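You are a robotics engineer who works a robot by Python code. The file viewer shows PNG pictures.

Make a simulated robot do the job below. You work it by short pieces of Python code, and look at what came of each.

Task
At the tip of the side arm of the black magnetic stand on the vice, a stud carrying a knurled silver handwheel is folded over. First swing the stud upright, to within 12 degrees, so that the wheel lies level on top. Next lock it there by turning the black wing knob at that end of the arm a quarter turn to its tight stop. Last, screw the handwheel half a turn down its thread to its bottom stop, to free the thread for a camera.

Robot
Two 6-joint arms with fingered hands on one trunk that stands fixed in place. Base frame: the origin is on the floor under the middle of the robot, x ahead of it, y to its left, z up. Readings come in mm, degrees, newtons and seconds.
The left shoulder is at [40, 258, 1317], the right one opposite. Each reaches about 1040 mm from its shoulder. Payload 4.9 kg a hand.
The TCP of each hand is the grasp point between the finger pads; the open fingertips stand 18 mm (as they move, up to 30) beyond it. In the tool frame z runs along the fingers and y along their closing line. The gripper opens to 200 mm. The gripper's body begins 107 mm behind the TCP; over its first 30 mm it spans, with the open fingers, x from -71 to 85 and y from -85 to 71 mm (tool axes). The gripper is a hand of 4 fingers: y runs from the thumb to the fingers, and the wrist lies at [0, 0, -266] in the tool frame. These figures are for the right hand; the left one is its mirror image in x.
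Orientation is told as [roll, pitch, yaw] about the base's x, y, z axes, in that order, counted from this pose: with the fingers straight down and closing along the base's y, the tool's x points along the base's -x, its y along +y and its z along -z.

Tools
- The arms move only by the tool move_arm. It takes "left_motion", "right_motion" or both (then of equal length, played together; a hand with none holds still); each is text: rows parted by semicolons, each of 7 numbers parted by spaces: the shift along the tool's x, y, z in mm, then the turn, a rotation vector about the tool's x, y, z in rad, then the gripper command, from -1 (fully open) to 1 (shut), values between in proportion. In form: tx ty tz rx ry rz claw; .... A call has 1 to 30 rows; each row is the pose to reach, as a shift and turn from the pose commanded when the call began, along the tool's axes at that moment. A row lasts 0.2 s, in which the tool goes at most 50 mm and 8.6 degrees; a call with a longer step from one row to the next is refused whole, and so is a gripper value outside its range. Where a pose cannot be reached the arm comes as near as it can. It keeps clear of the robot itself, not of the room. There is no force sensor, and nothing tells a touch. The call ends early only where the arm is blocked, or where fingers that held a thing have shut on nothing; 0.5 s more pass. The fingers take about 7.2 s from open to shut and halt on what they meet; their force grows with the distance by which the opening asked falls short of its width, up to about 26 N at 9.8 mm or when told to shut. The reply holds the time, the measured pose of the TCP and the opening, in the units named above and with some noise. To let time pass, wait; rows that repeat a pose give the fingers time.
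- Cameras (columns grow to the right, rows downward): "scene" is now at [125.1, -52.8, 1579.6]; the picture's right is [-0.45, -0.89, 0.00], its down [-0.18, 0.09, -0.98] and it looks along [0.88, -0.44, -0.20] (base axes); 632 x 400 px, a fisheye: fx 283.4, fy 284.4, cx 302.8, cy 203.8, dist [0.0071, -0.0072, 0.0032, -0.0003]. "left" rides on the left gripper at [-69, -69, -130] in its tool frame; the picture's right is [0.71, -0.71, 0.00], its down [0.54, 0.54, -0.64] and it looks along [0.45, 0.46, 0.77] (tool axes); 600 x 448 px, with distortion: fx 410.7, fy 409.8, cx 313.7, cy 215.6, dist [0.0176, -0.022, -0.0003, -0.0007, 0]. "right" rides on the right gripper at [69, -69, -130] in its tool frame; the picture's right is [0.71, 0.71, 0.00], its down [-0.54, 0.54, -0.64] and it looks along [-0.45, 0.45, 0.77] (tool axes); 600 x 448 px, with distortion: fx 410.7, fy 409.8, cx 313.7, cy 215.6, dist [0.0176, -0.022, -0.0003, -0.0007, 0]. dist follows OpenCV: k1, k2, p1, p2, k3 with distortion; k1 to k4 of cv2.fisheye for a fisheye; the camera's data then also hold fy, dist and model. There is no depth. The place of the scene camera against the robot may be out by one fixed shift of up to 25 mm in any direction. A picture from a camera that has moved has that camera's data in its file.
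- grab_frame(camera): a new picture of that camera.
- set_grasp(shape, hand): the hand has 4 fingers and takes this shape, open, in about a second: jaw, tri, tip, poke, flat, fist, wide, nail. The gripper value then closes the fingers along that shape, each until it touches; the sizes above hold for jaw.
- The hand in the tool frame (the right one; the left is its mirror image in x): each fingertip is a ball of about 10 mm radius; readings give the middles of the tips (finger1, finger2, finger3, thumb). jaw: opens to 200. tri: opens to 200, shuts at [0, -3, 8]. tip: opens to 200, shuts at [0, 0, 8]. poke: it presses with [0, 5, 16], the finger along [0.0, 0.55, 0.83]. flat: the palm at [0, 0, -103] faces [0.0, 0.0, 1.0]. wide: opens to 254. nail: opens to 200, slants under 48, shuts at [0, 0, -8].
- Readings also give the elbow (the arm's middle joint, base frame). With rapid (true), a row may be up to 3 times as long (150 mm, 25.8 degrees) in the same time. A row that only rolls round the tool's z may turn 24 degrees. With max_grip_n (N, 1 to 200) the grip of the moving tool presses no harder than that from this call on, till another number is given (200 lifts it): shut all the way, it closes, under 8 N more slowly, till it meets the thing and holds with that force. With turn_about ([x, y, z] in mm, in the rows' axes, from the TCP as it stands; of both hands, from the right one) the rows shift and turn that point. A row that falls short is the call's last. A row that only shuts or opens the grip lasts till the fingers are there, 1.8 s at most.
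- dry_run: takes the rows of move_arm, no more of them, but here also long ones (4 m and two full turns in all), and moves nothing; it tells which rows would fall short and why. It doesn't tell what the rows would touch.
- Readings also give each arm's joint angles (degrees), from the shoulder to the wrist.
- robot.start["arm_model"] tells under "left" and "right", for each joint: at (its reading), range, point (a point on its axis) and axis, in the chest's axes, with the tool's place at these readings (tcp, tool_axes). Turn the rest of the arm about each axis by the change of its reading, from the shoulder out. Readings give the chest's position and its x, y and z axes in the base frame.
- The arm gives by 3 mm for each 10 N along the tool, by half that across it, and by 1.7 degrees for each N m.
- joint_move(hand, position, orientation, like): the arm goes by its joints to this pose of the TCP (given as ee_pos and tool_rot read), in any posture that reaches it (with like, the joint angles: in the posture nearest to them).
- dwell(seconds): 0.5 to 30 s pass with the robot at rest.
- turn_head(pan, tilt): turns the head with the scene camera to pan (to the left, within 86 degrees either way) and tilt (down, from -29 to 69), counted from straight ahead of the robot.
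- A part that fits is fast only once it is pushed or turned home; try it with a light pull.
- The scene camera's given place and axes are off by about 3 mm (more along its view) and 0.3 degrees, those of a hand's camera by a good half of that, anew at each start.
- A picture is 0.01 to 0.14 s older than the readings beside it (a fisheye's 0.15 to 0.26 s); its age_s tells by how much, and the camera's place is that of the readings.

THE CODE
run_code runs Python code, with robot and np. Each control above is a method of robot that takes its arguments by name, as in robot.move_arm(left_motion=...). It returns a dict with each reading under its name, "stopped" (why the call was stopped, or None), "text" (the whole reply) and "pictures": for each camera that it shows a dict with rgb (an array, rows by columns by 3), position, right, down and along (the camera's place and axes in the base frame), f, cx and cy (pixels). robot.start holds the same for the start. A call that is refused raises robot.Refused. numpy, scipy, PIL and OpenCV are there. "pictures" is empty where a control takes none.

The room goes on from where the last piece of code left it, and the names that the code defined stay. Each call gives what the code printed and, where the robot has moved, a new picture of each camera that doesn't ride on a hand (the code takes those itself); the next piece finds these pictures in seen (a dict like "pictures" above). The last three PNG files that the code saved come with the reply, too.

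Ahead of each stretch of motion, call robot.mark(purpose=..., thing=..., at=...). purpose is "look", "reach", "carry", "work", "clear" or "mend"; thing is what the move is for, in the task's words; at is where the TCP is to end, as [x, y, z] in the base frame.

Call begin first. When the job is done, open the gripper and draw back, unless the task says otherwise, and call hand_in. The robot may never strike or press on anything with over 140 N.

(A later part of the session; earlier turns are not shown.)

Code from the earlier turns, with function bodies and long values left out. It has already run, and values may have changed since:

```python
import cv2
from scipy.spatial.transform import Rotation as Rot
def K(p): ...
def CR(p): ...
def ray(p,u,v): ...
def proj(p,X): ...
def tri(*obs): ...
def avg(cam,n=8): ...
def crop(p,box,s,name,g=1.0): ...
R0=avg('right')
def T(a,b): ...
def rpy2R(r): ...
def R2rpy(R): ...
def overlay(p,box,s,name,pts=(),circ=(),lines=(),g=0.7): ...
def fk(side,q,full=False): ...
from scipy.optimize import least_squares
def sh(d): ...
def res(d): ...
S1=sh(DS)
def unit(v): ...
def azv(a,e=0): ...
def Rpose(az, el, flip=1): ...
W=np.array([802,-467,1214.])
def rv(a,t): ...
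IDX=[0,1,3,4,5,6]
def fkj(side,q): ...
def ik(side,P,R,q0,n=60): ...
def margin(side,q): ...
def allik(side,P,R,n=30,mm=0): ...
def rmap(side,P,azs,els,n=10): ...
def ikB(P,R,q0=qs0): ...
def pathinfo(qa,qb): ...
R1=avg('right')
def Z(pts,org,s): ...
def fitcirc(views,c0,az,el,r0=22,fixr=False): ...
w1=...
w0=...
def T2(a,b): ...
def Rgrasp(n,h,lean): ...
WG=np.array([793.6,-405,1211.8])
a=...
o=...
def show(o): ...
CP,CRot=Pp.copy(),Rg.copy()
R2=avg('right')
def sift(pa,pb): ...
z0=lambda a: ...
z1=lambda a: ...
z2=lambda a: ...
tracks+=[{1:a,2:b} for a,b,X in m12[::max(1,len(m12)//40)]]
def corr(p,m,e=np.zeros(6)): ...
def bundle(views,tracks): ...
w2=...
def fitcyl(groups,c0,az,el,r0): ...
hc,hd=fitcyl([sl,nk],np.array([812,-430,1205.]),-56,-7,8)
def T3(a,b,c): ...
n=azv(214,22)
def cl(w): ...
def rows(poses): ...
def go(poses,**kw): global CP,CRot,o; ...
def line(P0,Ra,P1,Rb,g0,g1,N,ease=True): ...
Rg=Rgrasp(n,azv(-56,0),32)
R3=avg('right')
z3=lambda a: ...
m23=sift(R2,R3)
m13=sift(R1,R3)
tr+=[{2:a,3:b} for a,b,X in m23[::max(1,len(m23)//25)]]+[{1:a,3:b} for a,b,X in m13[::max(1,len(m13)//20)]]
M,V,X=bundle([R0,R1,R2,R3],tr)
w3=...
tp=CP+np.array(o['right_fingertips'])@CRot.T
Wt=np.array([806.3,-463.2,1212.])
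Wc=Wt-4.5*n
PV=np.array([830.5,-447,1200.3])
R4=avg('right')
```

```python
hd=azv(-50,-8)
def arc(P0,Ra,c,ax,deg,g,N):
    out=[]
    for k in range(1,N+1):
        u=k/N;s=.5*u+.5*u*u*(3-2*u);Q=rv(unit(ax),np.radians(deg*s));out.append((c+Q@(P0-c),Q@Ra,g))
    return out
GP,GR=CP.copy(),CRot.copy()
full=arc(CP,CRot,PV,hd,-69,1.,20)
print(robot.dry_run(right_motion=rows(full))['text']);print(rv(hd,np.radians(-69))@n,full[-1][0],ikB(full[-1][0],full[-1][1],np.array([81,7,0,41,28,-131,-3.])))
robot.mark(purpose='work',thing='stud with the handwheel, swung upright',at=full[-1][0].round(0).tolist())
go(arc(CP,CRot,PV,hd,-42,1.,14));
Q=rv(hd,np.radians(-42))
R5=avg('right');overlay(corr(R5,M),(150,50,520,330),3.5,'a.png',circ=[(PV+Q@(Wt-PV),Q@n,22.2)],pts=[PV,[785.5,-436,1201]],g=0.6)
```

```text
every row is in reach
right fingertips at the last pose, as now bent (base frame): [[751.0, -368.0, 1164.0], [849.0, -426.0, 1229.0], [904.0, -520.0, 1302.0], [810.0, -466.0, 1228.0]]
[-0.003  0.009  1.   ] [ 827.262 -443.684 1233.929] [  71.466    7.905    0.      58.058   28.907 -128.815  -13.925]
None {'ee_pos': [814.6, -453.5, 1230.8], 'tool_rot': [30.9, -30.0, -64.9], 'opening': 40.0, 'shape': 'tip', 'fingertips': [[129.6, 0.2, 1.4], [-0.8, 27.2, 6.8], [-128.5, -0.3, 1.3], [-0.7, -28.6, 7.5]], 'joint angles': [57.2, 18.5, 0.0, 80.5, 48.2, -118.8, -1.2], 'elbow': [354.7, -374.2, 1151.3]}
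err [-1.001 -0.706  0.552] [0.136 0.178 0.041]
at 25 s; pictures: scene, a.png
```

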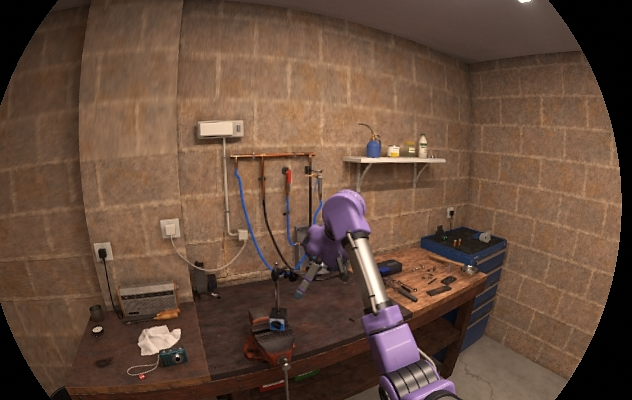

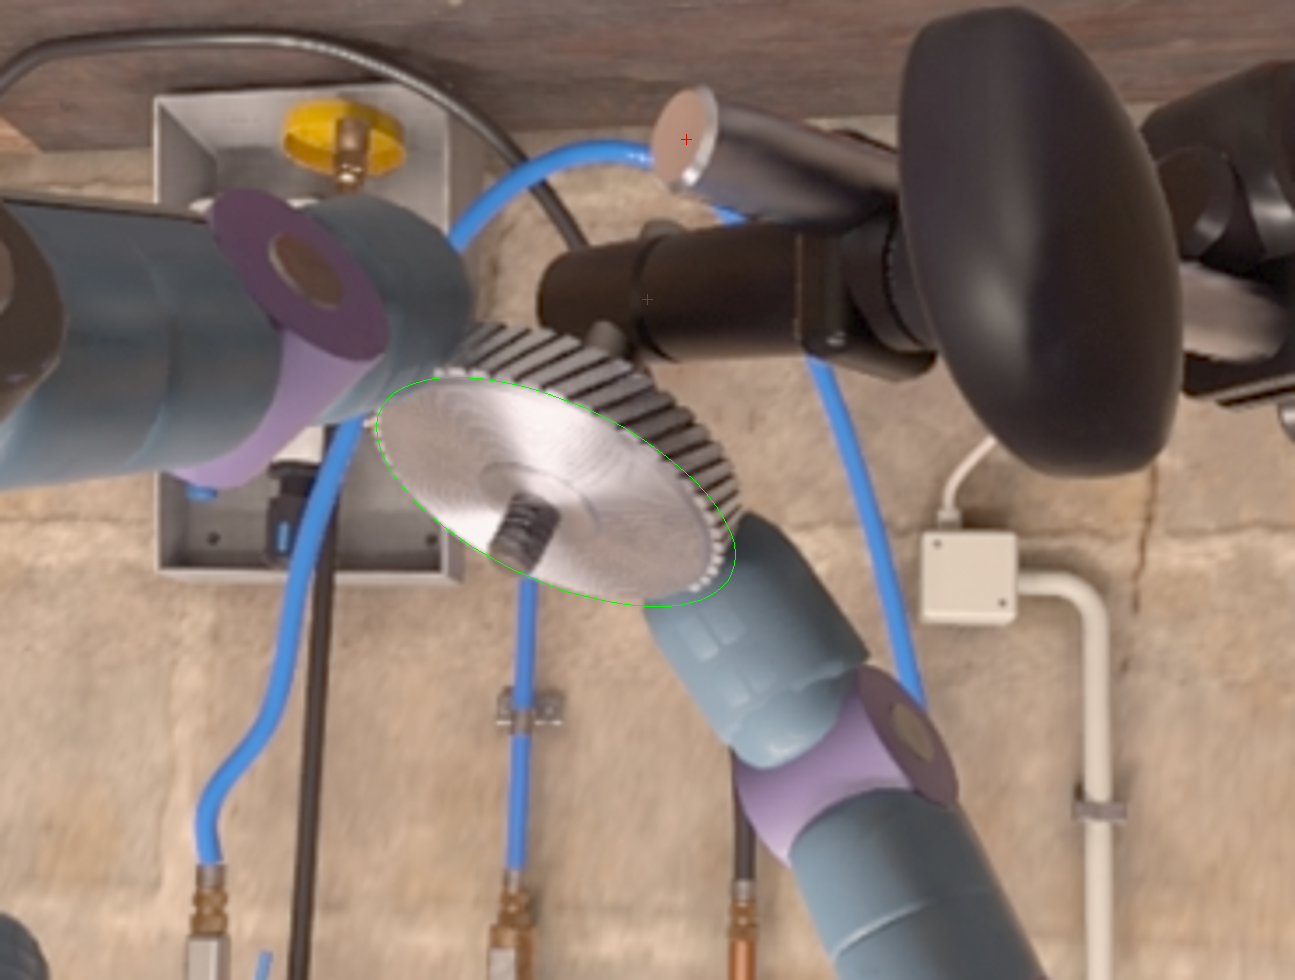

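```python
go(arc(CP,CRot,PV,hd,-27,1.,10));
Q=rv(hd,np.radians(-69))
R6=avg('right');overlay(corr(R6,M),(200,60,560,300),3.5,'a.png',pts=[PV,[785.5,-436,1201],PV+[0,0,42]],g=0.6)
crop(R6,(0,0,600,448),2,'b.png',0.6)
```

```text
None {'ee_pos': [826.0, -444.5, 1233.1], 'tool_rot': [-0.6, -32.5, -44.6], 'opening': 39.5, 'shape': 'tip', 'fingertips': [[129.6, 0.2, 1.4], [0.9, 28.8, 7.1], [-128.5, -0.3, 1.3], [-0.8, -28.3, 8.4]], 'joint angles': [71.5, 8.0, 0.0, 57.9, 28.9, -129.0, -14.0], 'elbow': [401.1, -312.1, 1229.8]}
err [-1.262 -0.816 -0.829] [-0.195  0.189 -0.185]
at 27 s; pictures: scene, a.png, b.png
```

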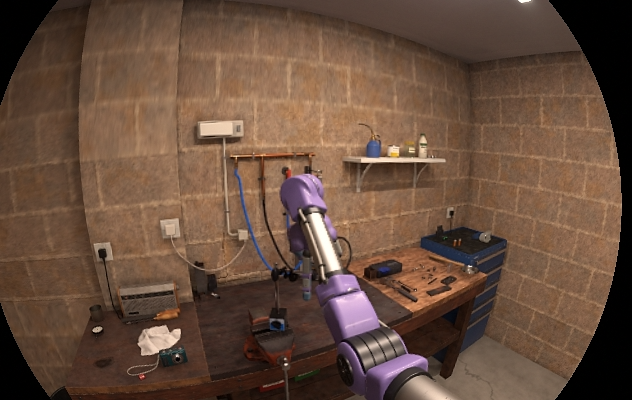

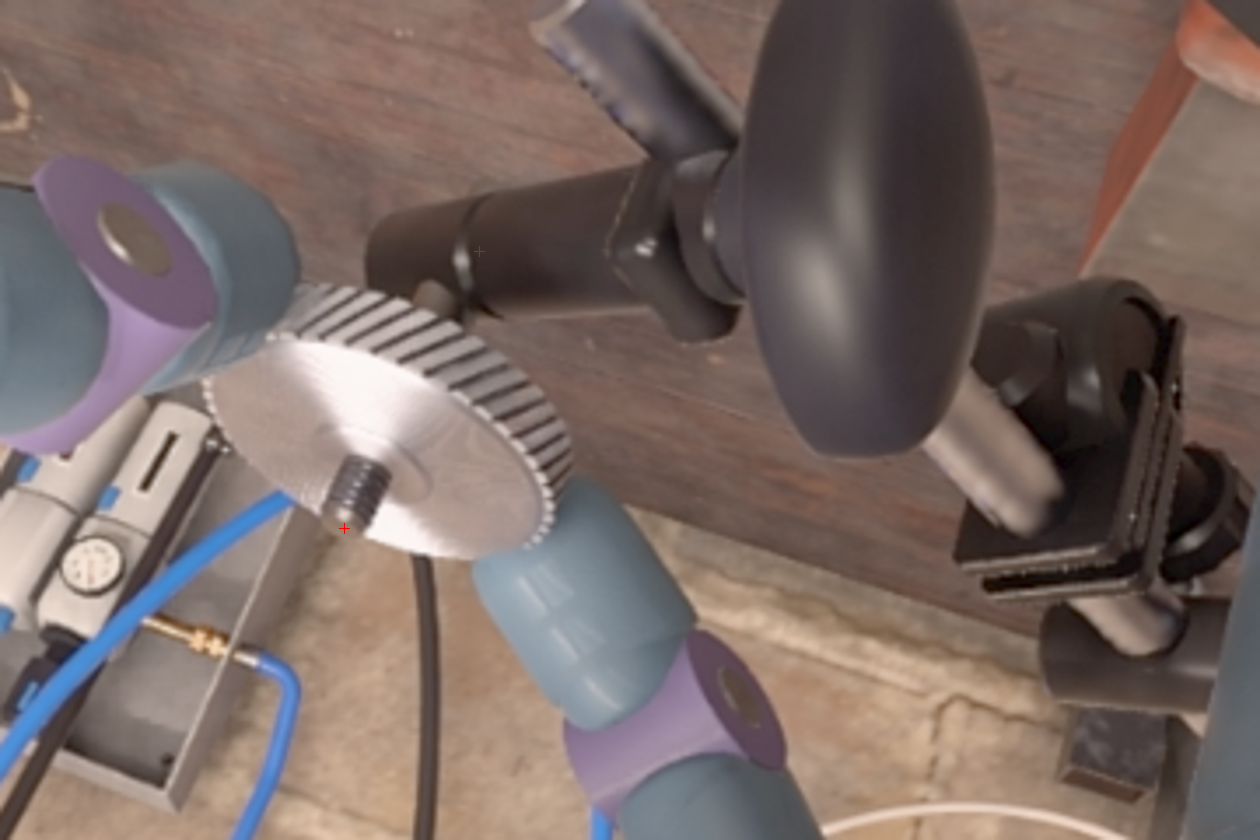

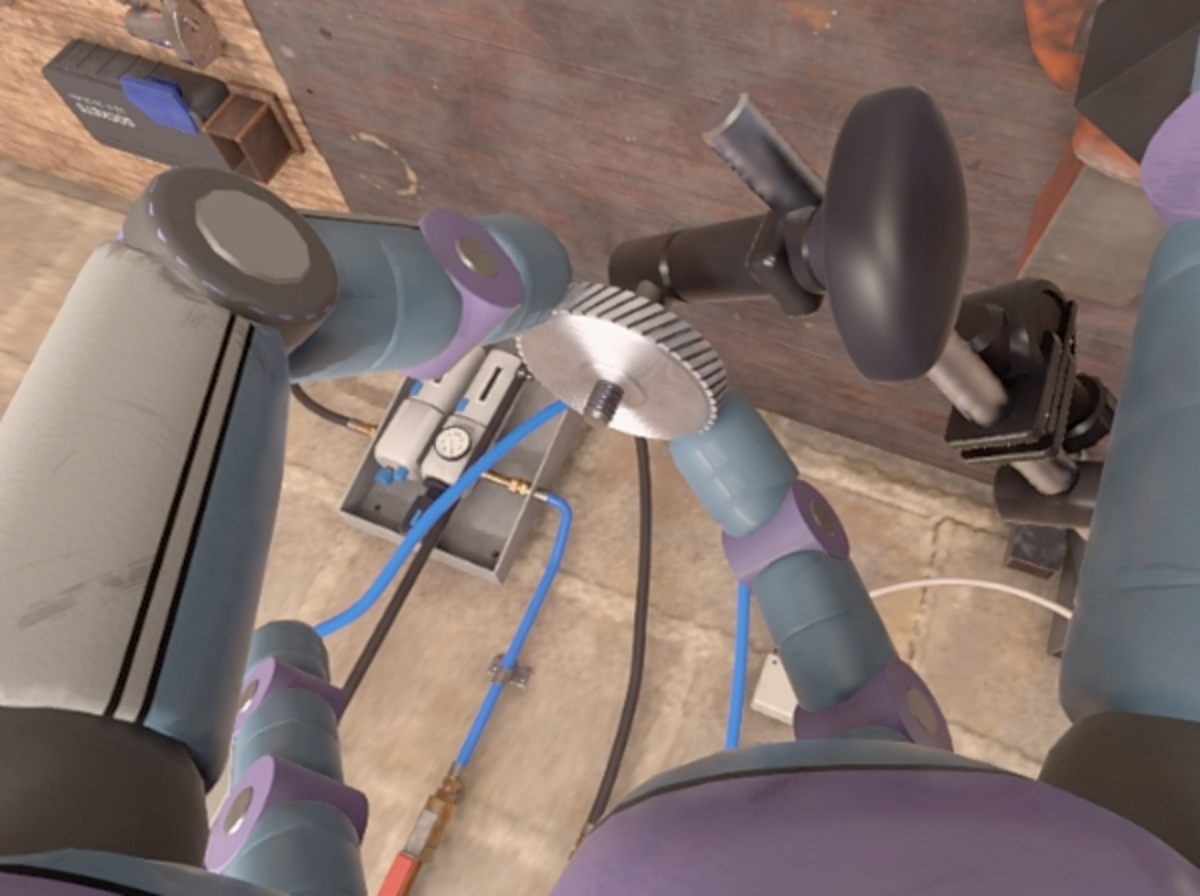

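```python
z6=lambda a:Z(a,(200,60),3.5);z5=lambda a:Z(a,(150,50),3.5);zf=lambda a:Z(a,(0,0),2)
V6=corr(R6,M);V5=corr(R5,M);V4=corr(R4,M)
w6=z6([(203,385),(222,442),(270,490),(320,525),(400,553),(470,559),(530,548),(555,510),(535,460),(470,397),(400,360),(330,338),(275,336)])
print(fitcirc([(V6,w6)],PV+[0,0,31],214,87,21.8,True))
sil=[(V6,zf([(905,86),(860,100),(835,150),(823,220),(828,290),(845,350),(868,379),(915,378),(942,350),(962,290),(968,220),(958,150),(935,102)])),
(V5,z5([(1010,7),(940,20),(905,70),(900,200),(925,330),(970,420),(1050,472),(1140,470),(1178,400),(1182,300),(1150,170),(1090,60)])),
(V4,z5([(858,175),(885,140),(1010,119),(1110,150),(1180,215),(1218,310),(1205,365),(1080,412),(980,385),(900,305)])),
(V[2],z2([(657,125),(690,70),(840,20),(980,60),(1090,160),(1160,270),(1178,350),(1140,405),(1000,457),(860,425),(740,315),(675,200)])),
(V[1],z1([(541,760),(560,715),(620,650),(720,565),(810,510),(850,530),(875,590),(840,675),(770,750),(690,800),(610,833),(565,810)])),
(V[0],z0([(660,135),(625,155),(617,250),(640,380),(680,470),(745,470),(765,380),(750,250),(710,160)]))]
def fib(N):
    i=np.arange(N)+.5;z=1-2*i/N;p=np.pi*(1+5**.5)*i;r=np.sqrt(1-z*z);return np.c_[r*np.cos(p),r*np.sin(p),z]
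g=np.mgrid[-30:30:.7,-30:30:.7,-30:30:.7].reshape(3,-1).T+[794.5,-403,1210]
keep=np.ones(len(g),bool)
for p,pts in sil:
    msk=np.zeros((448*4,600*4),np.uint8);cv2.fillPoly(msk,[(pts*4).round().astype(np.int32)],1)
    k=int(2*4*1.0*410/np.linalg.norm(p['position']-WG))|1;msk=cv2.dilate(msk,cv2.getStructuringElement(cv2.MORPH_ELLIPSE,(k,k)))
    uv=(proj(p,g[keep])*4).round().astype(int);ok=msk[np.clip(uv[:,1],0,1791),np.clip(uv[:,0],0,2399)]>0;keep[np.where(keep)[0][~ok]]=False
H=g[keep];c=H.mean(0);u,s_,vt=np.linalg.svd(H-c,full_matrices=False);print(c,vt,((H-c)@vt.T).min(0),((H-c)@vt.T).max(0))
sl=[(V[2],z2([(320,435),(410,385),(505,533),(600,495),(680,462)])),(V[1],z1([(445,432),(505,530),(518,285),(570,355)])),(V[0],z0([(420,290),(510,275),(420,385),(510,372)])),(V5,z5([(580,247),(700,230),(790,222),(680,360),(790,356)])),(V6,z6([(400,212),(510,190),(630,167),(510,318),(630,311)])),(V4,z5([(570,260),(690,240),(750,233),(800,363)]))]
nk=[(V[1],z1([(565,615),(595,660),(695,545),(712,562)])),(V[0],z0([(590,265),(600,368)])),(V6,z6([(720,151),(735,304)]))]
hc,hd2=fitcyl([sl,nk],np.array([812,-430,1205.]),-50,-7,8)
import matplotlib;matplotlib.use('Agg');import matplotlib.pyplot as plt
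e1=unit(np.cross(hd2,[0,0,1]));e2=np.cross(e1,hd2);L=np.c_[(H-hc)@e1,(H-hc)@e2,(H-hc)@hd2]
f,a=plt.subplots(1,3,figsize=(13,5));a[0].plot(L[:,0],L[:,1],'.');B=(H-c)@vt.T;a[1].plot(B[:,0],L[:,2],'.');a[2].plot(B[:,1],L[:,2],'.')
for x in a:x.set_aspect('equal');x.grid()
f.savefig('a.png')
```

```text
(array([ 832.241, -447.955, 1231.827,  118.185,   87.264,   21.8  ]), np.float64(0.17182607727839544))
[ 794.978 -402.5   1211.363] [[ 0.92   0.324  0.219]
 [-0.26   0.088  0.962]
 [-0.293  0.942 -0.165]] [-29.729 -17.375 -10.853] [31.159 16.915 10.346]
[ 814.02  -428.429 1205.775] [-49.552 -10.003   7.279   7.258] [-0.7 -0.3  0.7  0.6  0.5 -0.   0.4 -0.4 -0.  -0.4  0.2 -1.4 -1.8  1.2
  0.8  0.  -0.5 -0.2 -0.4 -0.4 -0.4  0.8  1.1  0.2  0.4  0.2 -0.1  0.1
  0.1 -0.3  0.2  0.3 -1.1 -0.5  1.2]
Traceback (most recent call last):
  File "code28", line 24, in <module>
    import matplotlib;matplotlib.use('Agg');import matplotlib.pyplot as plt
    ^^^^^^^^^^^^^^^^^
ModuleNotFoundError: No module named 'matplotlib'
at 27 s; pictures: none, as the robot has not moved
```

```python
def wframe(az,el,roll):
    d=azv(az,el);e1=unit(np.cross([0,0,1],d));e2=np.cross(d,e1) # e1 left, e2 up, seen along d
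    r=np.radians(roll);lg=np.cos(r)*e2-np.sin(r)*e1;sh_=np.cos(r)*e1+np.sin(r)*e2 # roll clockwise
    return d,lg,sh_
def wingpts(x):
    d,lg,sh_=wframe(*x[3:6]);a,b,k,t,dm=x[6:11];u=np.linspace(-1,1,15)
    out2=np.r_[np.c_[a*u,b*(1-k*u*u)],np.c_[a*u,-b*(1-k*u*u)],[[a+1,0],[-a-1,0]]]
    P=[]
    for sc,z in((.93,t),(1,t-1.5),(1,-t+dm),(.85,-t+dm*.45),(.5,-t+dm*.1),(0.1,-t)):
        P.append(x[:3]+np.outer(sc*out2[:,0],lg)+np.outer(sc*out2[:,1],sh_)+z*d)
    return np.vstack(P)
ang=np.linspace(0,2*np.pi,24,endpoint=False);DD=np.c_[np.cos(ang),np.sin(ang)].T
def wres(x,sil):
    P=wingpts(x);return np.concatenate([((proj(p,P)@DD).max(0)-(pts@DD).max(0))*np.linalg.norm(p['position']-x[:3])/410 for p,pts in sil])
for r0 in(-60,-30,0):
    s=least_squares(wres,[794.5,-403,1211,-50,-8,r0,22,14,.6,6,5],args=(sil,));print(s.x,np.sqrt((s.fun**2).mean()))
WX=s.x
def hull(p,x):
    P=wingpts(x);i=cv2.convexHull(proj(p,P).astype(np.float32),returnPoints=False).ravel();return P[np.r_[i,i[0]]]
overlay(V6,(200,20,560,300),3,'a.png',lines=[hull(V6,WX),[WX[:3],PV]],g=0.6)
overlay(V[1],(310,0,510,185),5,'b.png',lines=[hull(V[1],WX),[WX[:3],PV]],g=0.6)
```

```text
[ 791.419 -402.227 1211.98   -49.663  -10.066  -40.877   21.5     11.557
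    0.729    7.395    6.791] 0.5972731907081966
[ 791.426 -402.226 1211.974  -49.799   -9.954  -40.893   21.498   11.56
    0.73     7.403    6.783] 0.597284505820023
[ 791.419 -402.227 1211.98   -49.662  -10.066  -40.877   21.5     11.557
    0.729    7.395    6.791] 0.597273190662626
at 27 s; pictures: a.png, b.png
```

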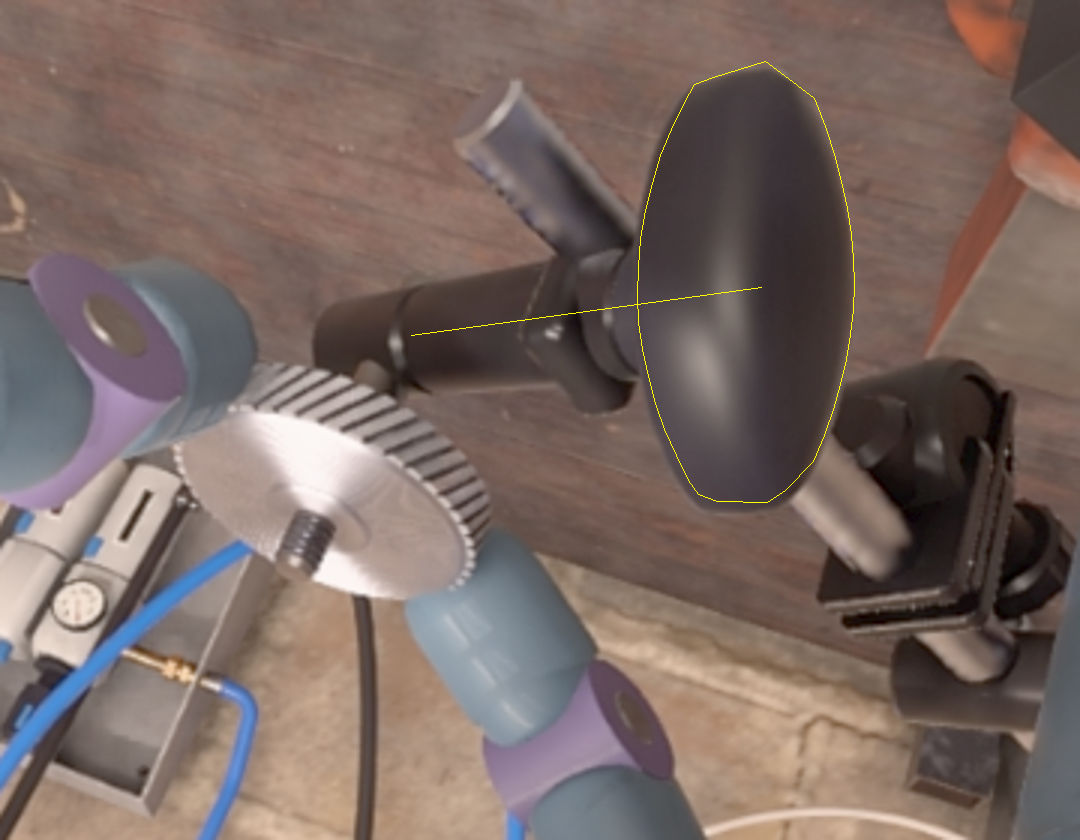

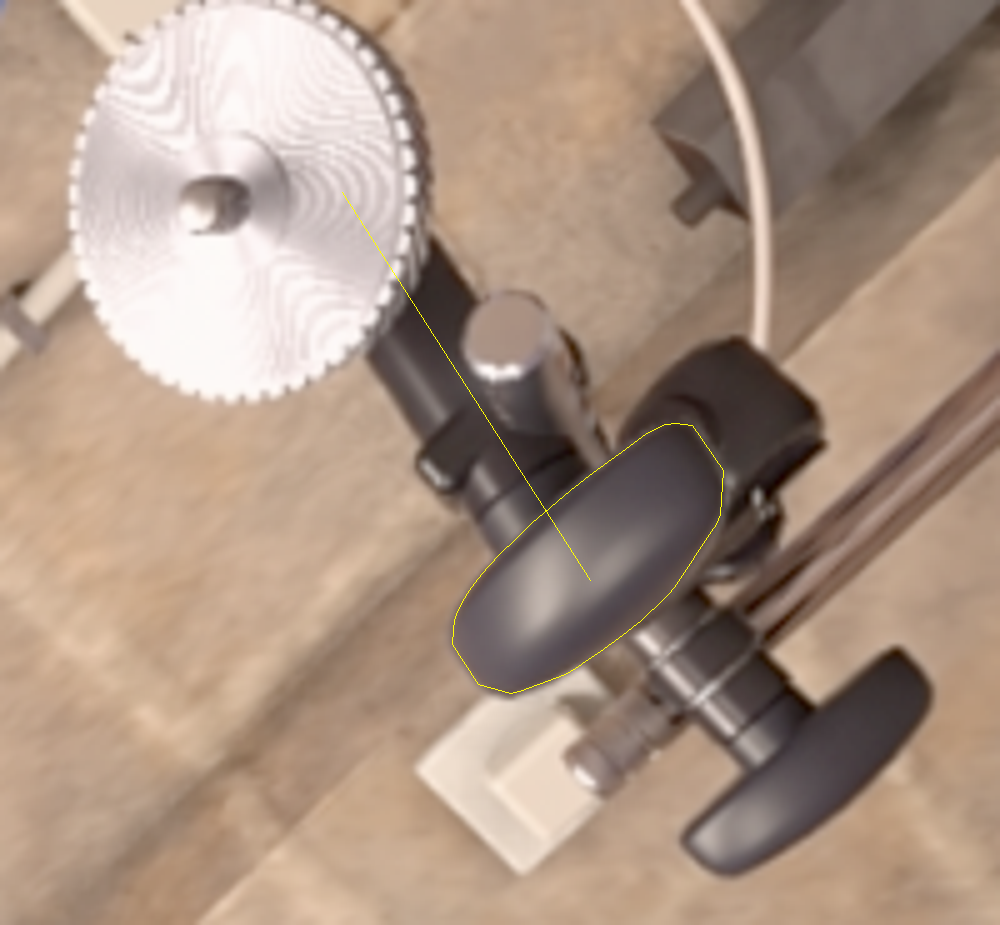

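```python
print('posttop',tri((V[1],*z1((700,920))),(S1,*Z((157,183),(265,250),14))))
print('smallknob',tri((V6,*z6((1215,510))),(V[0],*z0((850,465)))))
print('fineknob',tri((V6,*z6((1100,330))),(V[1],*z1((890,470)))))
print('plate',tri((V6,*z6((1140,585))),(V[0],*z0((825,520)))))
def seg(a,b,r,N=12): return [(np.array(a,float)+(np.array(b,float)-a)*u,r) for u in np.linspace(0,1,N)]
WGc=WX[:3].copy();wd,wl,ws=wframe(*WX[3:6]);UT=np.array([830.5,-446.5,1232.])
OB={'wheel':[(UT+[0,0,-3.5]+18.5*azv(a),4) for a in range(0,360,15)]+seg(PV,UT+[0,0,8],3.2),'sleeve':seg(WGc+10*wd,PV+8*wd,7.5),'wing':seg(WGc-15*wl,WGc+15*wl,7.5)+seg(WGc-4*ws,WGc+4*ws,7.5,3),
'rod':seg([785,-436,1201],[900,-325,1200],5,40),'post':seg([867,-335,1056],[867,-335,1248],6,40),'pknob':seg([856,-310,1185],[856,-310,1215],11)+seg([856,-310,1200],[880,-360,1200],10),'fine':seg([845,-378,1180],[845,-378,1205],20),'base':[(np.array([866,-335,1030.]),48)]}
def fingers(w,shape):
    r=w/2+9;u=(r-28)/82;act=np.array([[52,-105],[62+26*u,-45-10*u],[42+61*u,-15-3*u],[r,8]]);spl=np.array([[52,-105],[103,-65],[128,-33],[140,-5.]])
    out=[]
    for dx,dy in((1,0),(0,1),(-1,0),(0,-1)):
        f=spl if(shape=='tip' and dx) else act;pl=[[dx*a,dy*a,b] for a,b in f]
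        out+=seg(pl[0],pl[1],14,6)+seg(pl[1],pl[2],13,5)+seg(pl[2],pl[3],10,5)
    out+=[(np.array([0,0,-165.]),65),(np.array([88,-88,-145.]),25)]
    return np.array([p for p,r in out]),np.array([r for p,r in out])
def clear(P,R,w,shape):
    F,fr=fingers(w,shape);F=P+F@R.T
    return {k:int((np.linalg.norm(F[:,None]-np.array([p for p,r in v]),axis=2)-fr[:,None]-np.array([r for p,r in v])).min()) for k,v in OB.items()}
def bez(Ps,Ra,Rb,gs,N,r0=0,r1=1):
    w=Rot.from_matrix(Rb@Ra.T).as_rotvec();out=[]
    for k in range(1,N+1):
        u=k/N;s=u*u*(3-2*u);p=np.array(Ps,float)
        while len(p)>1:p=p[:-1]*(1-s)+p[1:]*s
        v=np.clip((u-r0)/(r1-r0),0,1);out.append((p[0],Rot.from_rotvec(v*v*(3-2*v)*w).as_matrix()@Ra,gs))
    return out
Rw=np.array([np.cross(ws,wd),ws,wd]).T;Pw=WGc+2.5*wd-8*wd
Pa=CP-65*CRot[:,2];Ra_=rv(CRot[:,1],np.radians(-8))@CRot
print(Pa,Ra_[:,2],clear(Pa,Ra_,200,'jaw'))
pth=bez([Pa,Pa-40*azv(-50,-10),Pw-70*wd,Pw-35*wd],Ra_,Rw,cl(62),26,0.1,.95);q=np.array(o['right_joint angles'])
for k,(P,R,g) in enumerate(pth):
    q=ikB(P,R,q)
    if k%2:print(k,P.round(0),q[IDX].round(0),clear(P,R,max(62,200-5.5*k),'jaw'))
for a in range(0,111,22):
    R=rv(wd,np.radians(a))@Rw;q=ikB(Pw,R,q);print(a,q[IDX].round(0),clear(Pw,R,45,'jaw'))
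```

```text
posttop (array([ 865.103, -336.043, 1227.092]), [0.0, 0.0])
smallknob (array([ 861.705, -349.925, 1184.482]), [0.3, 0.3])
fineknob (array([ 849.205, -373.386, 1173.23 ]), [2.3, 2.3])
plate (array([ 854.253, -359.044, 1201.819]), [1.9, 1.9])
[ 802.613 -418.944 1288.751] [ 0.459 -0.459 -0.76 ] {'wheel': 85, 'sleeve': 50, 'wing': 39, 'rod': 63, 'post': 23, 'pknob': 59, 'fine': 62, 'base': 161}
1 [ 801. -417. 1289.] [  68.    4.   72.   25. -134.  -13.] {'wheel': 85, 'sleeve': 50, 'wing': 39, 'rod': 63, 'post': 22, 'pknob': 58, 'fine': 60, 'base': 162}
3 [ 798. -413. 1289.] [  68.    3.   73.   24. -135.  -13.] {'wheel': 85, 'sleeve': 51, 'wing': 40, 'rod': 65, 'post': 19, 'pknob': 56, 'fine': 58, 'base': 165}
5 [ 792. -406. 1288.] [  66.    2.   76.   21. -135.  -16.] {'wheel': 88, 'sleeve': 54, 'wing': 43, 'rod': 63, 'post': 14, 'pknob': 49, 'fine': 52, 'base': 167}
7 [ 785. -397. 1283.] [  63.   -0.   79.   14. -132.  -21.] {'wheel': 87, 'sleeve': 57, 'wing': 45, 'rod': 58, 'post': 11, 'pknob': 38, 'fine': 46, 'base': 167}
9 [ 777. -388. 1275.] [  59.   -3.   83.    5. -127.  -29.] {'wheel': 83, 'sleeve': 61, 'wing': 48, 'rod': 53, 'post': 16, 'pknob': 28, 'fine': 39, 'base': 165}
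11 [ 770. -378. 1265.] [  54.   -7.   87.   -6. -120.  -38.] {'wheel': 81, 'sleeve': 65, 'wing': 51, 'rod': 51, 'post': 29, 'pknob': 23, 'fine': 36, 'base': 155}
13 [ 763. -371. 1253.] [  49.  -10.   91.  -17. -111.  -48.] {'wheel': 78, 'sleeve': 68, 'wing': 53, 'rod': 51, 'post': 40, 'pknob': 26, 'fine': 36, 'base': 142}
15 [ 760. -366. 1241.] [  44.  -13.   94.  -27. -102.  -56.] {'wheel': 75, 'sleeve': 68, 'wing': 52, 'rod': 53, 'post': 49, 'pknob': 34, 'fine': 38, 'base': 131}
17 [ 758. -364. 1231.] [ 40. -14.  95. -35. -93. -62.] {'wheel': 73, 'sleeve': 64, 'wing': 48, 'rod': 54, 'post': 54, 'pknob': 40, 'fine': 39, 'base': 122}
19 [ 759. -365. 1225.] [ 37. -15.  96. -41. -86. -66.] {'wheel': 70, 'sleeve': 58, 'wing': 41, 'rod': 52, 'post': 56, 'pknob': 45, 'fine': 36, 'base': 117}
21 [ 762. -368. 1221.] [ 35. -14.  96. -44. -81. -69.] {'wheel': 66, 'sleeve': 52, 'wing': 34, 'rod': 47, 'post': 58, 'pknob': 50, 'fine': 32, 'base': 115}
23 [ 765. -371. 1219.] [ 34. -14.  96. -45. -79. -70.] {'wheel': 62, 'sleeve': 46, 'wing': 28, 'rod': 42, 'post': 59, 'pknob': 51, 'fine': 29, 'base': 116}
25 [ 766. -372. 1219.] [ 34. -14.  96. -45. -79. -70.] {'wheel': 59, 'sleeve': 41, 'wing': 23, 'rod': 40, 'post': 62, 'pknob': 53, 'fine': 28, 'base': 118}
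0 [ 37.  -9.  92. -41. -79. -68.] {'wheel': 24, 'sleeve': 14, 'wing': 0, 'rod': 6, 'post': 52, 'pknob': 42, 'fine': 7, 'base': 106}
22 [ 37.  -9.  92. -41. -79. -46.] {'wheel': 21, 'sleeve': 14, 'wing': 1, 'rod': 2, 'post': 42, 'pknob': 30, 'fine': 0, 'base': 120}
44 [ 37.  -9.  92. -41. -79. -24.] {'wheel': 21, 'sleeve': 14, 'wing': 5, 'rod': 4, 'post': 38, 'pknob': 26, 'fine': 0, 'base': 109}
66 [ 37.  -9.  92. -41. -79.  -2.] {'wheel': 22, 'sleeve': 14, 'wing': 1, 'rod': 6, 'post': 40, 'pknob': 38, 'fine': 6, 'base': 101}
88 [ 37.  -9.  92. -41. -79.  20.] {'wheel': 24, 'sleeve': 14, 'wing': 0, 'rod': 7, 'post': 51, 'pknob': 44, 'fine': 7, 'base': 105}
110 [ 37.  -9.  92. -41. -79.  42.] {'wheel': 21, 'sleeve': 14, 'wing': 0, 'rod': 2, 'post': 43, 'pknob': 31, 'fine': 1, 'base': 119}
at 27 s; pictures: none, as the robot has not moved
```

```python
robot.mark(purpose='clear',thing='handwheel on the upright stud',at=Pa.round(0).tolist())
go([(CP,CRot,cl(60))]+line(CP,CRot,Pa,Ra_,cl(66),cl(90),7));
R7=avg('right');V7=corr(R7,M);overlay(V7,(200,0,560,240),3.5,'a.png',pts=[PV,PV+[0,0,42]],circ=[(UT,[0,0,1],22)],lines=[hull(V7,WX)],g=0.6)
```

```text
None {'ee_pos': [802.7, -419.5, 1289.9], 'tool_rot': [-0.2, -40.2, -44.3], 'opening': 90.0, 'shape': 'tip', 'fingertips': [[143.6, 0.0, -11.4], [-0.8, 53.8, 7.5], [-143.4, 0.0, -11.1], [-0.2, -55.2, 8.2]], 'joint angles': [68.5, 4.4, 0.0, 71.0, 25.4, -134.3, -13.3], 'elbow': [398.6, -285.8, 1210.7]}
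err [ 0.087 -0.556  1.149] [0.267 0.155 0.307]
at 30 s; pictures: scene, a.png
```

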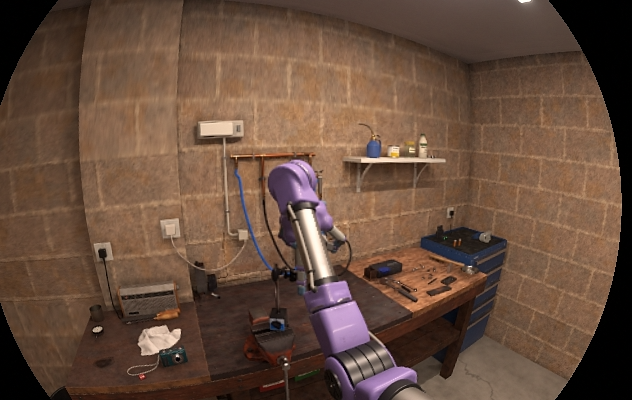

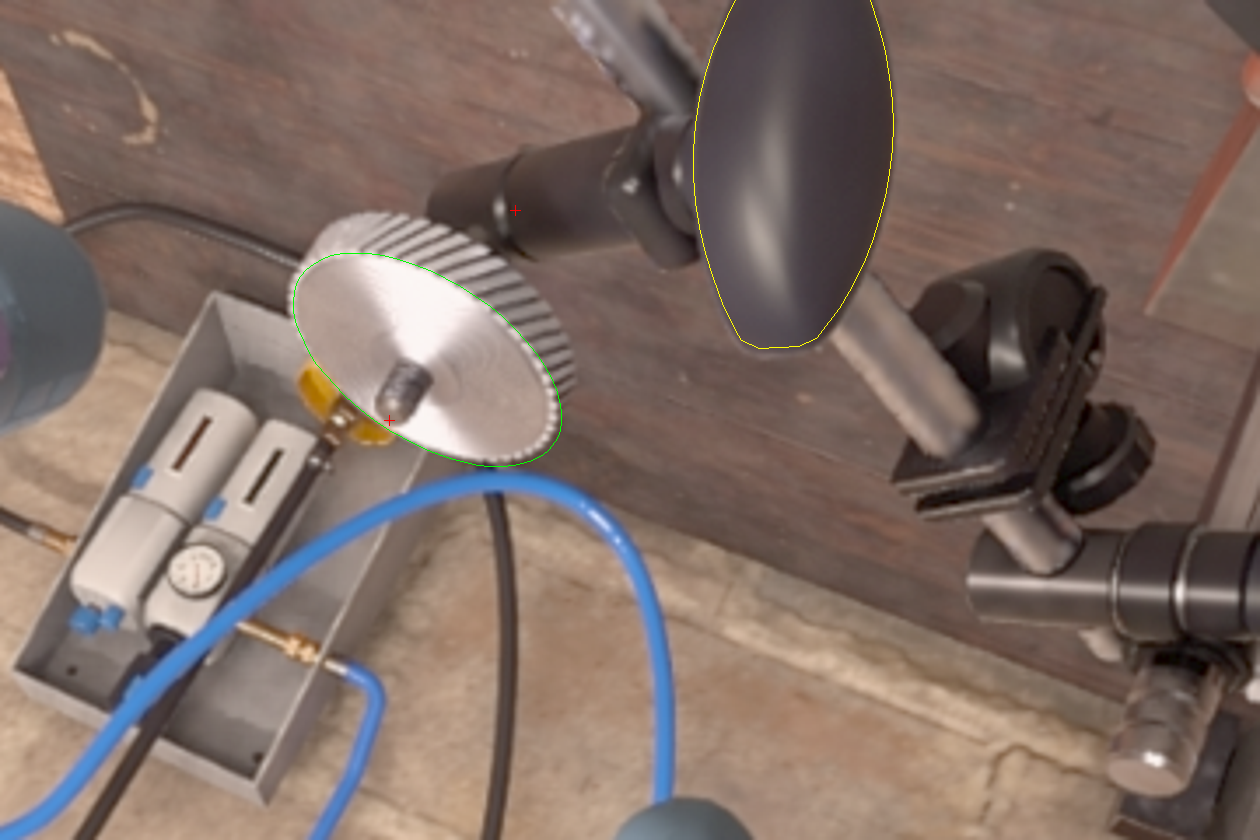

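```python
z7=lambda a:Z(a,(200,0),3.5)
print('posttop',tri((V[1],*z1((700,920))),(V7,*z7((1150,765)))))
pth=bez([CP,CP-40*azv(-50,-10)+[-8,-7,0],Pw-70*wd,Pw-30*wd],CRot,Rw,cl(62),26,0.12,.95)
print(robot.dry_run(right_motion=rows(pth))['text'])
robot.mark(purpose='reach',thing='black wing knob at the tip of the side arm',at=Pw.round(0).tolist())
o=robot.set_grasp(shape='jaw',hand='right')
go(pth);
R8=avg('right');V8=corr(R8,M);overlay(V8,(0,0,600,448),2,'a.png',pts=[PV,PV+[0,0,42]],circ=[(UT,[0,0,1],22)],lines=[hull(V8,WX)],g=0.6)
```

```text
posttop (array([ 876.05 , -328.229, 1226.479]), [0.9, 0.9])
every row is in reach
right fingertips at the last pose, as now bent (base frame): [[678.0, -414.0, 1113.0], [801.0, -350.0, 1182.0], [846.0, -321.0, 1327.0], [746.0, -413.0, 1252.0]]
None {'ee_pos': [768.9, -377.0, 1218.1], 'tool_rot': [-74.7, -48.0, 29.0], 'opening': 63.1, 'shape': 'jaw', 'fingertips': [[40.4, -0.2, 7.1], [0.2, 40.6, 8.1], [-41.2, 0.4, 7.0], [0.2, -41.9, 8.2]], 'joint angles': [34.6, -12.7, 0.0, 95.4, -43.8, -79.0, -70.3], 'elbow': [273.9, -177.0, 1035.4]}
err [ 0.106 -1.416 -0.085] [0.017 0.14  0.171]
at 39 s; pictures: scene, a.png
```

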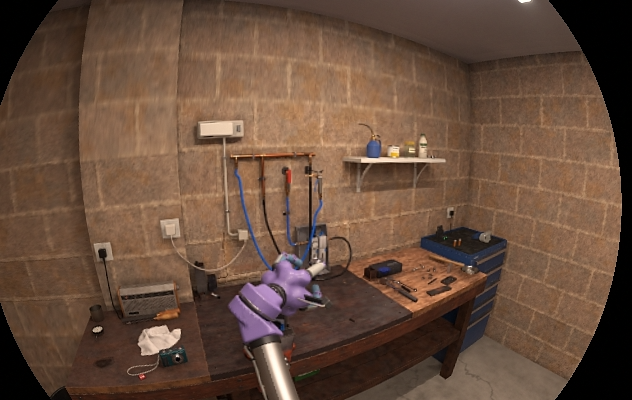

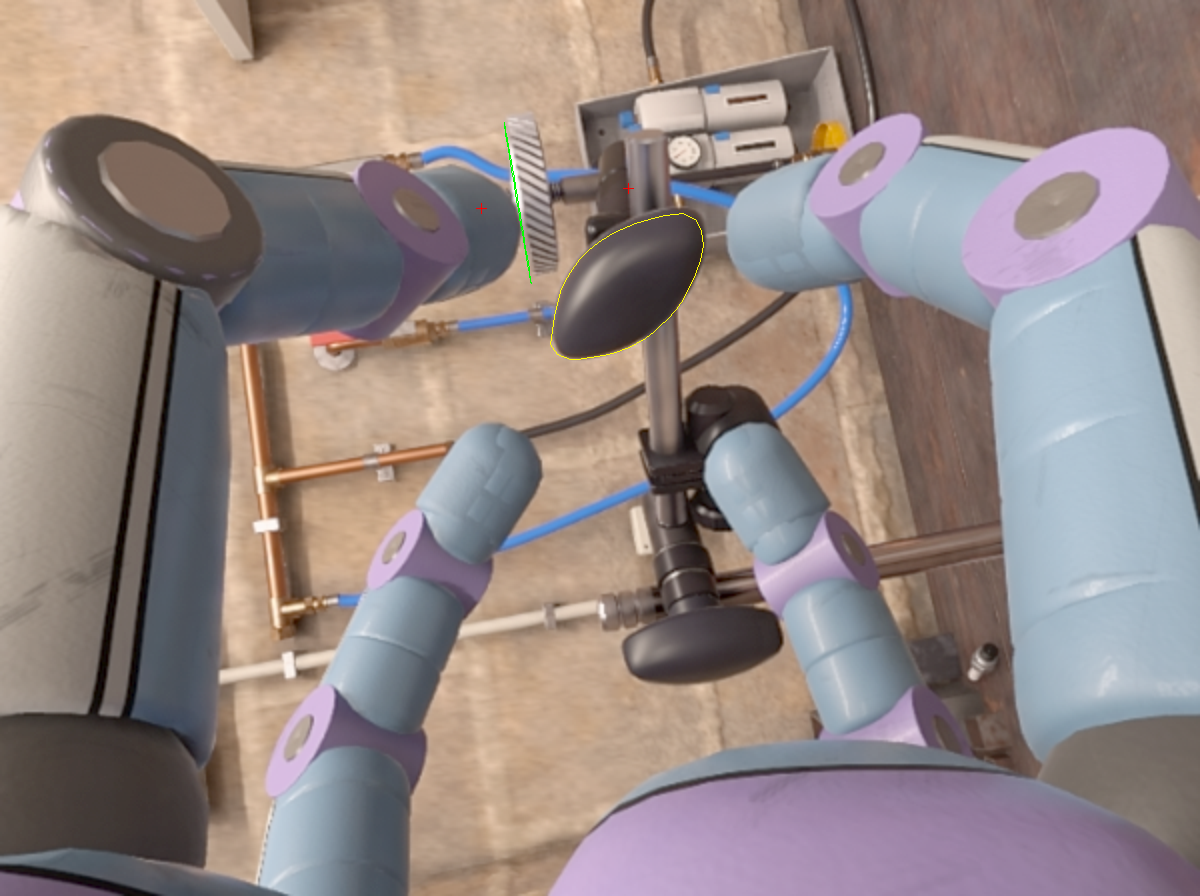

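```python
crop(R8,(240,50,365,190),8,'a.png',0.6)
print(tri((V[1],*z1((700,920))),(V7,*z7((1150,765))),(V8,*zf((602,612)))))
```

```text
(array([ 874.783, -329.111, 1226.925]), [0.7, 1.3, 0.7])
at 39 s; pictures: a.png
```

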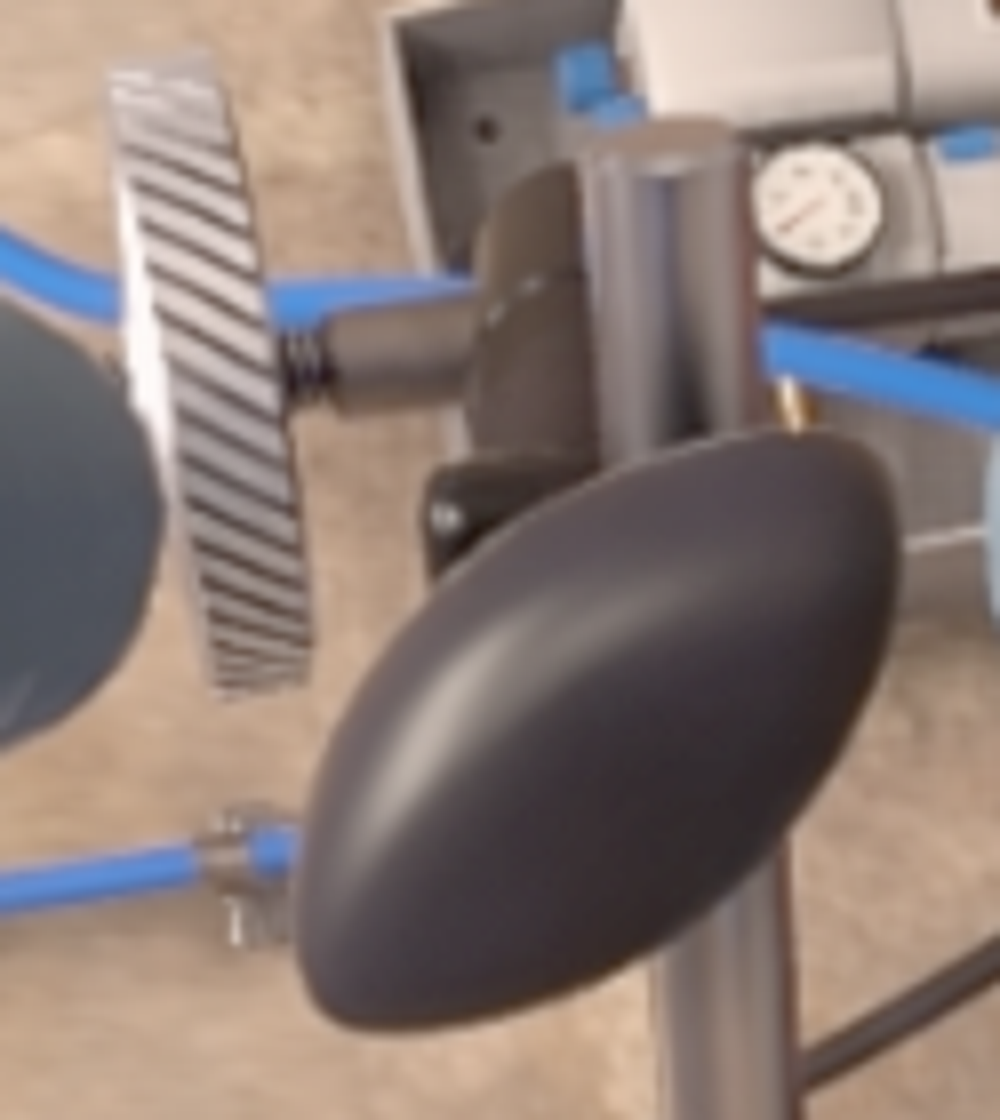

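```python
z8=lambda a:Z(a,(240,50),8)
sil8=(V8,z8([(810,428),(865,447),(895,500),(902,580),(870,700),(790,835),(660,950),(520,1015),(400,1036),(335,1022),(300,975),(297,880),(340,735),(430,595),(560,495),(700,440)]))
s=least_squares(wres,WX,args=(sil+[sil8,sil8],));print(s.x,np.sqrt((s.fun**2).mean()))
WX=s.x;WGc=WX[:3].copy();wd,wl,ws=wframe(-49.7,-10,WX[5])
Rw=np.array([np.cross(ws,wd),ws,wd]).T;Pw=WGc+3*wd-7.5*wd
assert np.linalg.norm(WGc-[791.4,-402.2,1212])<2.5 and abs(WX[5]+41)<6
go(line(CP,CRot,Pw,Rw,cl(62),cl(56),6));
R9=avg('right');V9=corr(R9,M);overlay(V9,(150,80,480,380),3.5,'a.png',lines=[hull(V9,WX)],pts=[CP+4.5*wd],g=0.6)
```

```text
[ 791.044 -402.175 1211.944  -49.955  -10.305  -42.278   21.768   11.794
    0.721    7.436    7.672] 0.6271463470774605
None {'ee_pos': [788.1, -399.8, 1212.0], 'tool_rot': [-75.1, -46.7, 29.5], 'opening': 57.8, 'shape': 'jaw', 'fingertips': [[38.0, -0.2, 7.7], [-0.6, 39.4, 8.7], [-38.1, 0.0, 7.9], [0.7, -38.7, 7.9]], 'joint angles': [36.4, -8.5, 0.0, 91.6, -40.9, -78.8, -69.3], 'elbow': [287.0, -201.7, 1036.5]}
err [-0.077 -1.004 -0.725] [0.091 0.136 0.167]
at 40 s; pictures: scene, a.png
```

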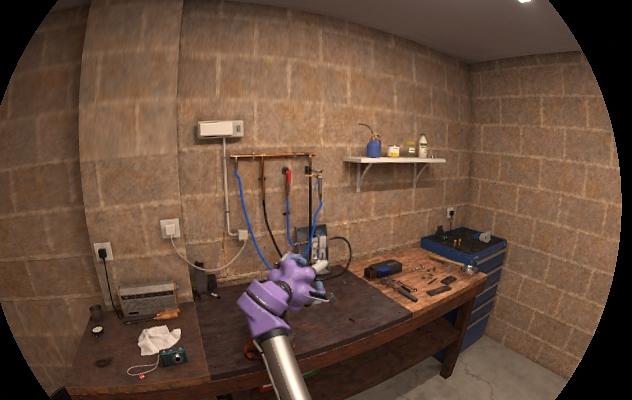

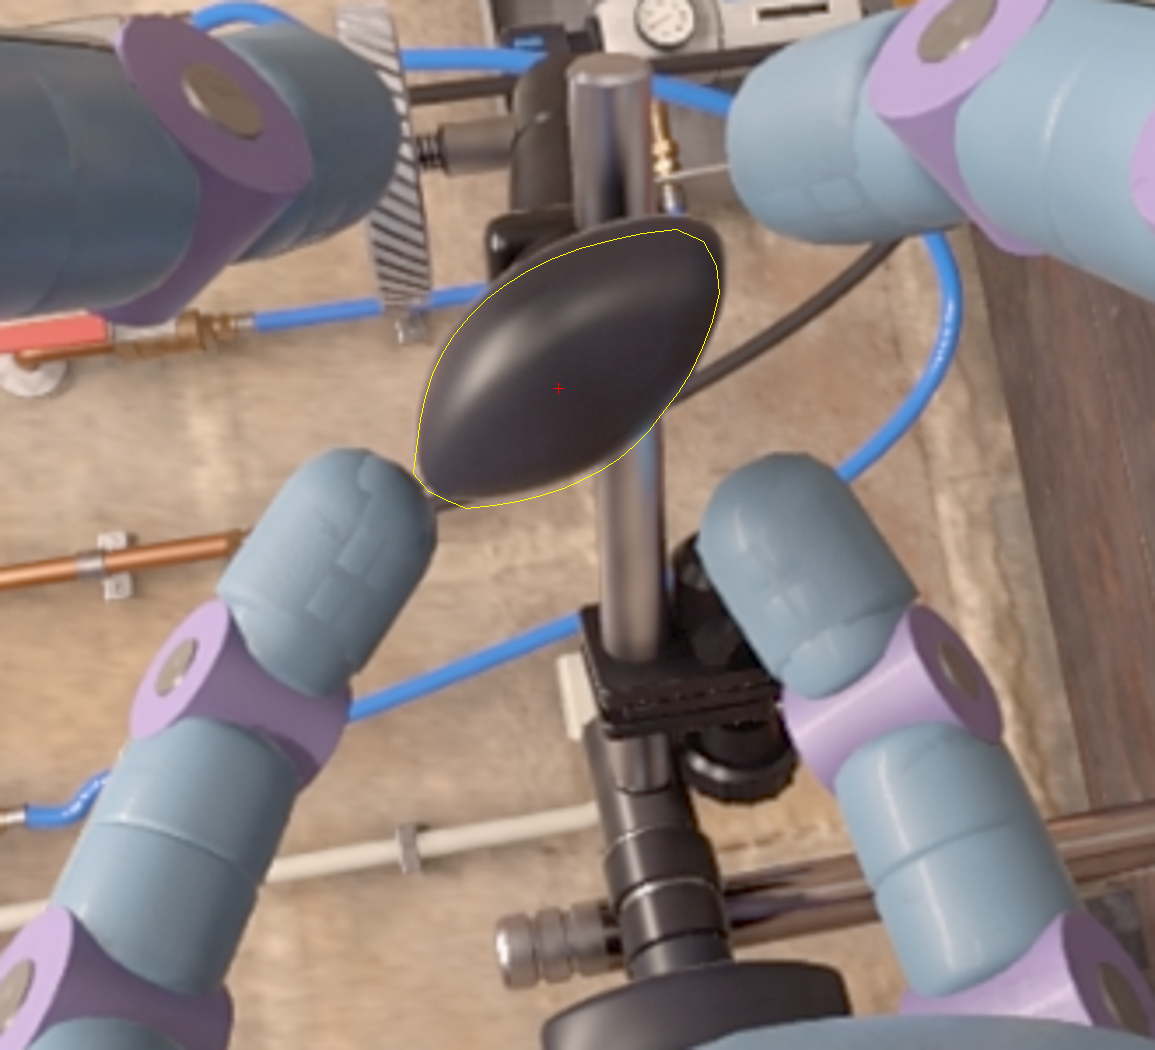

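```python
go([(CP,CRot,1.)],max_grip_n=20);
R10=avg('right');crop(R10,(150,80,480,380),3,'a.png',0.6)
robot.mark(purpose='work',thing='black wing knob, a quarter turn to its tight stop',at=Pw.round(0).tolist())
if 15<o['right_opening']<50:
    go(arc(CP,CRot,CP,wd,35,1.,8));
    R11=avg('right');crop(R11,(150,80,480,380),3,'b.png',0.6)
```

```text
None {'ee_pos': [787.9, -400.0, 1212.2], 'tool_rot': [-75.2, -46.6, 29.2], 'opening': 26.8, 'shape': 'jaw', 'fingertips': [[29.0, 1.3, 6.6], [-0.4, 19.8, 7.5], [-31.1, 1.2, 6.9], [-0.1, -18.2, 7.6]], 'joint angles': [36.4, -8.5, 0.0, 91.7, -40.9, -78.9, -69.4], 'elbow': [287.0, -201.7, 1036.5]}
err [-0.277 -1.204 -0.525] [-0.018  0.189 -0.206]
None {'ee_pos': [788.4, -399.7, 1212.1], 'tool_rot': [-35.8, -77.6, -13.1], 'opening': 26.8, 'shape': 'jaw', 'fingertips': [[28.6, -0.4, 7.1], [1.3, 18.7, 7.7], [-29.6, 0.8, 7.3], [-0.4, -18.3, 8.0]], 'joint angles': [36.3, -8.5, 0.0, 91.8, -41.0, -78.5, -34.4], 'elbow': [287.0, -201.7, 1036.5]}
err [ 0.223 -0.904 -0.625] [-0.01   0.058  0.165]
at 44 s; pictures: scene, a.png, b.png
```

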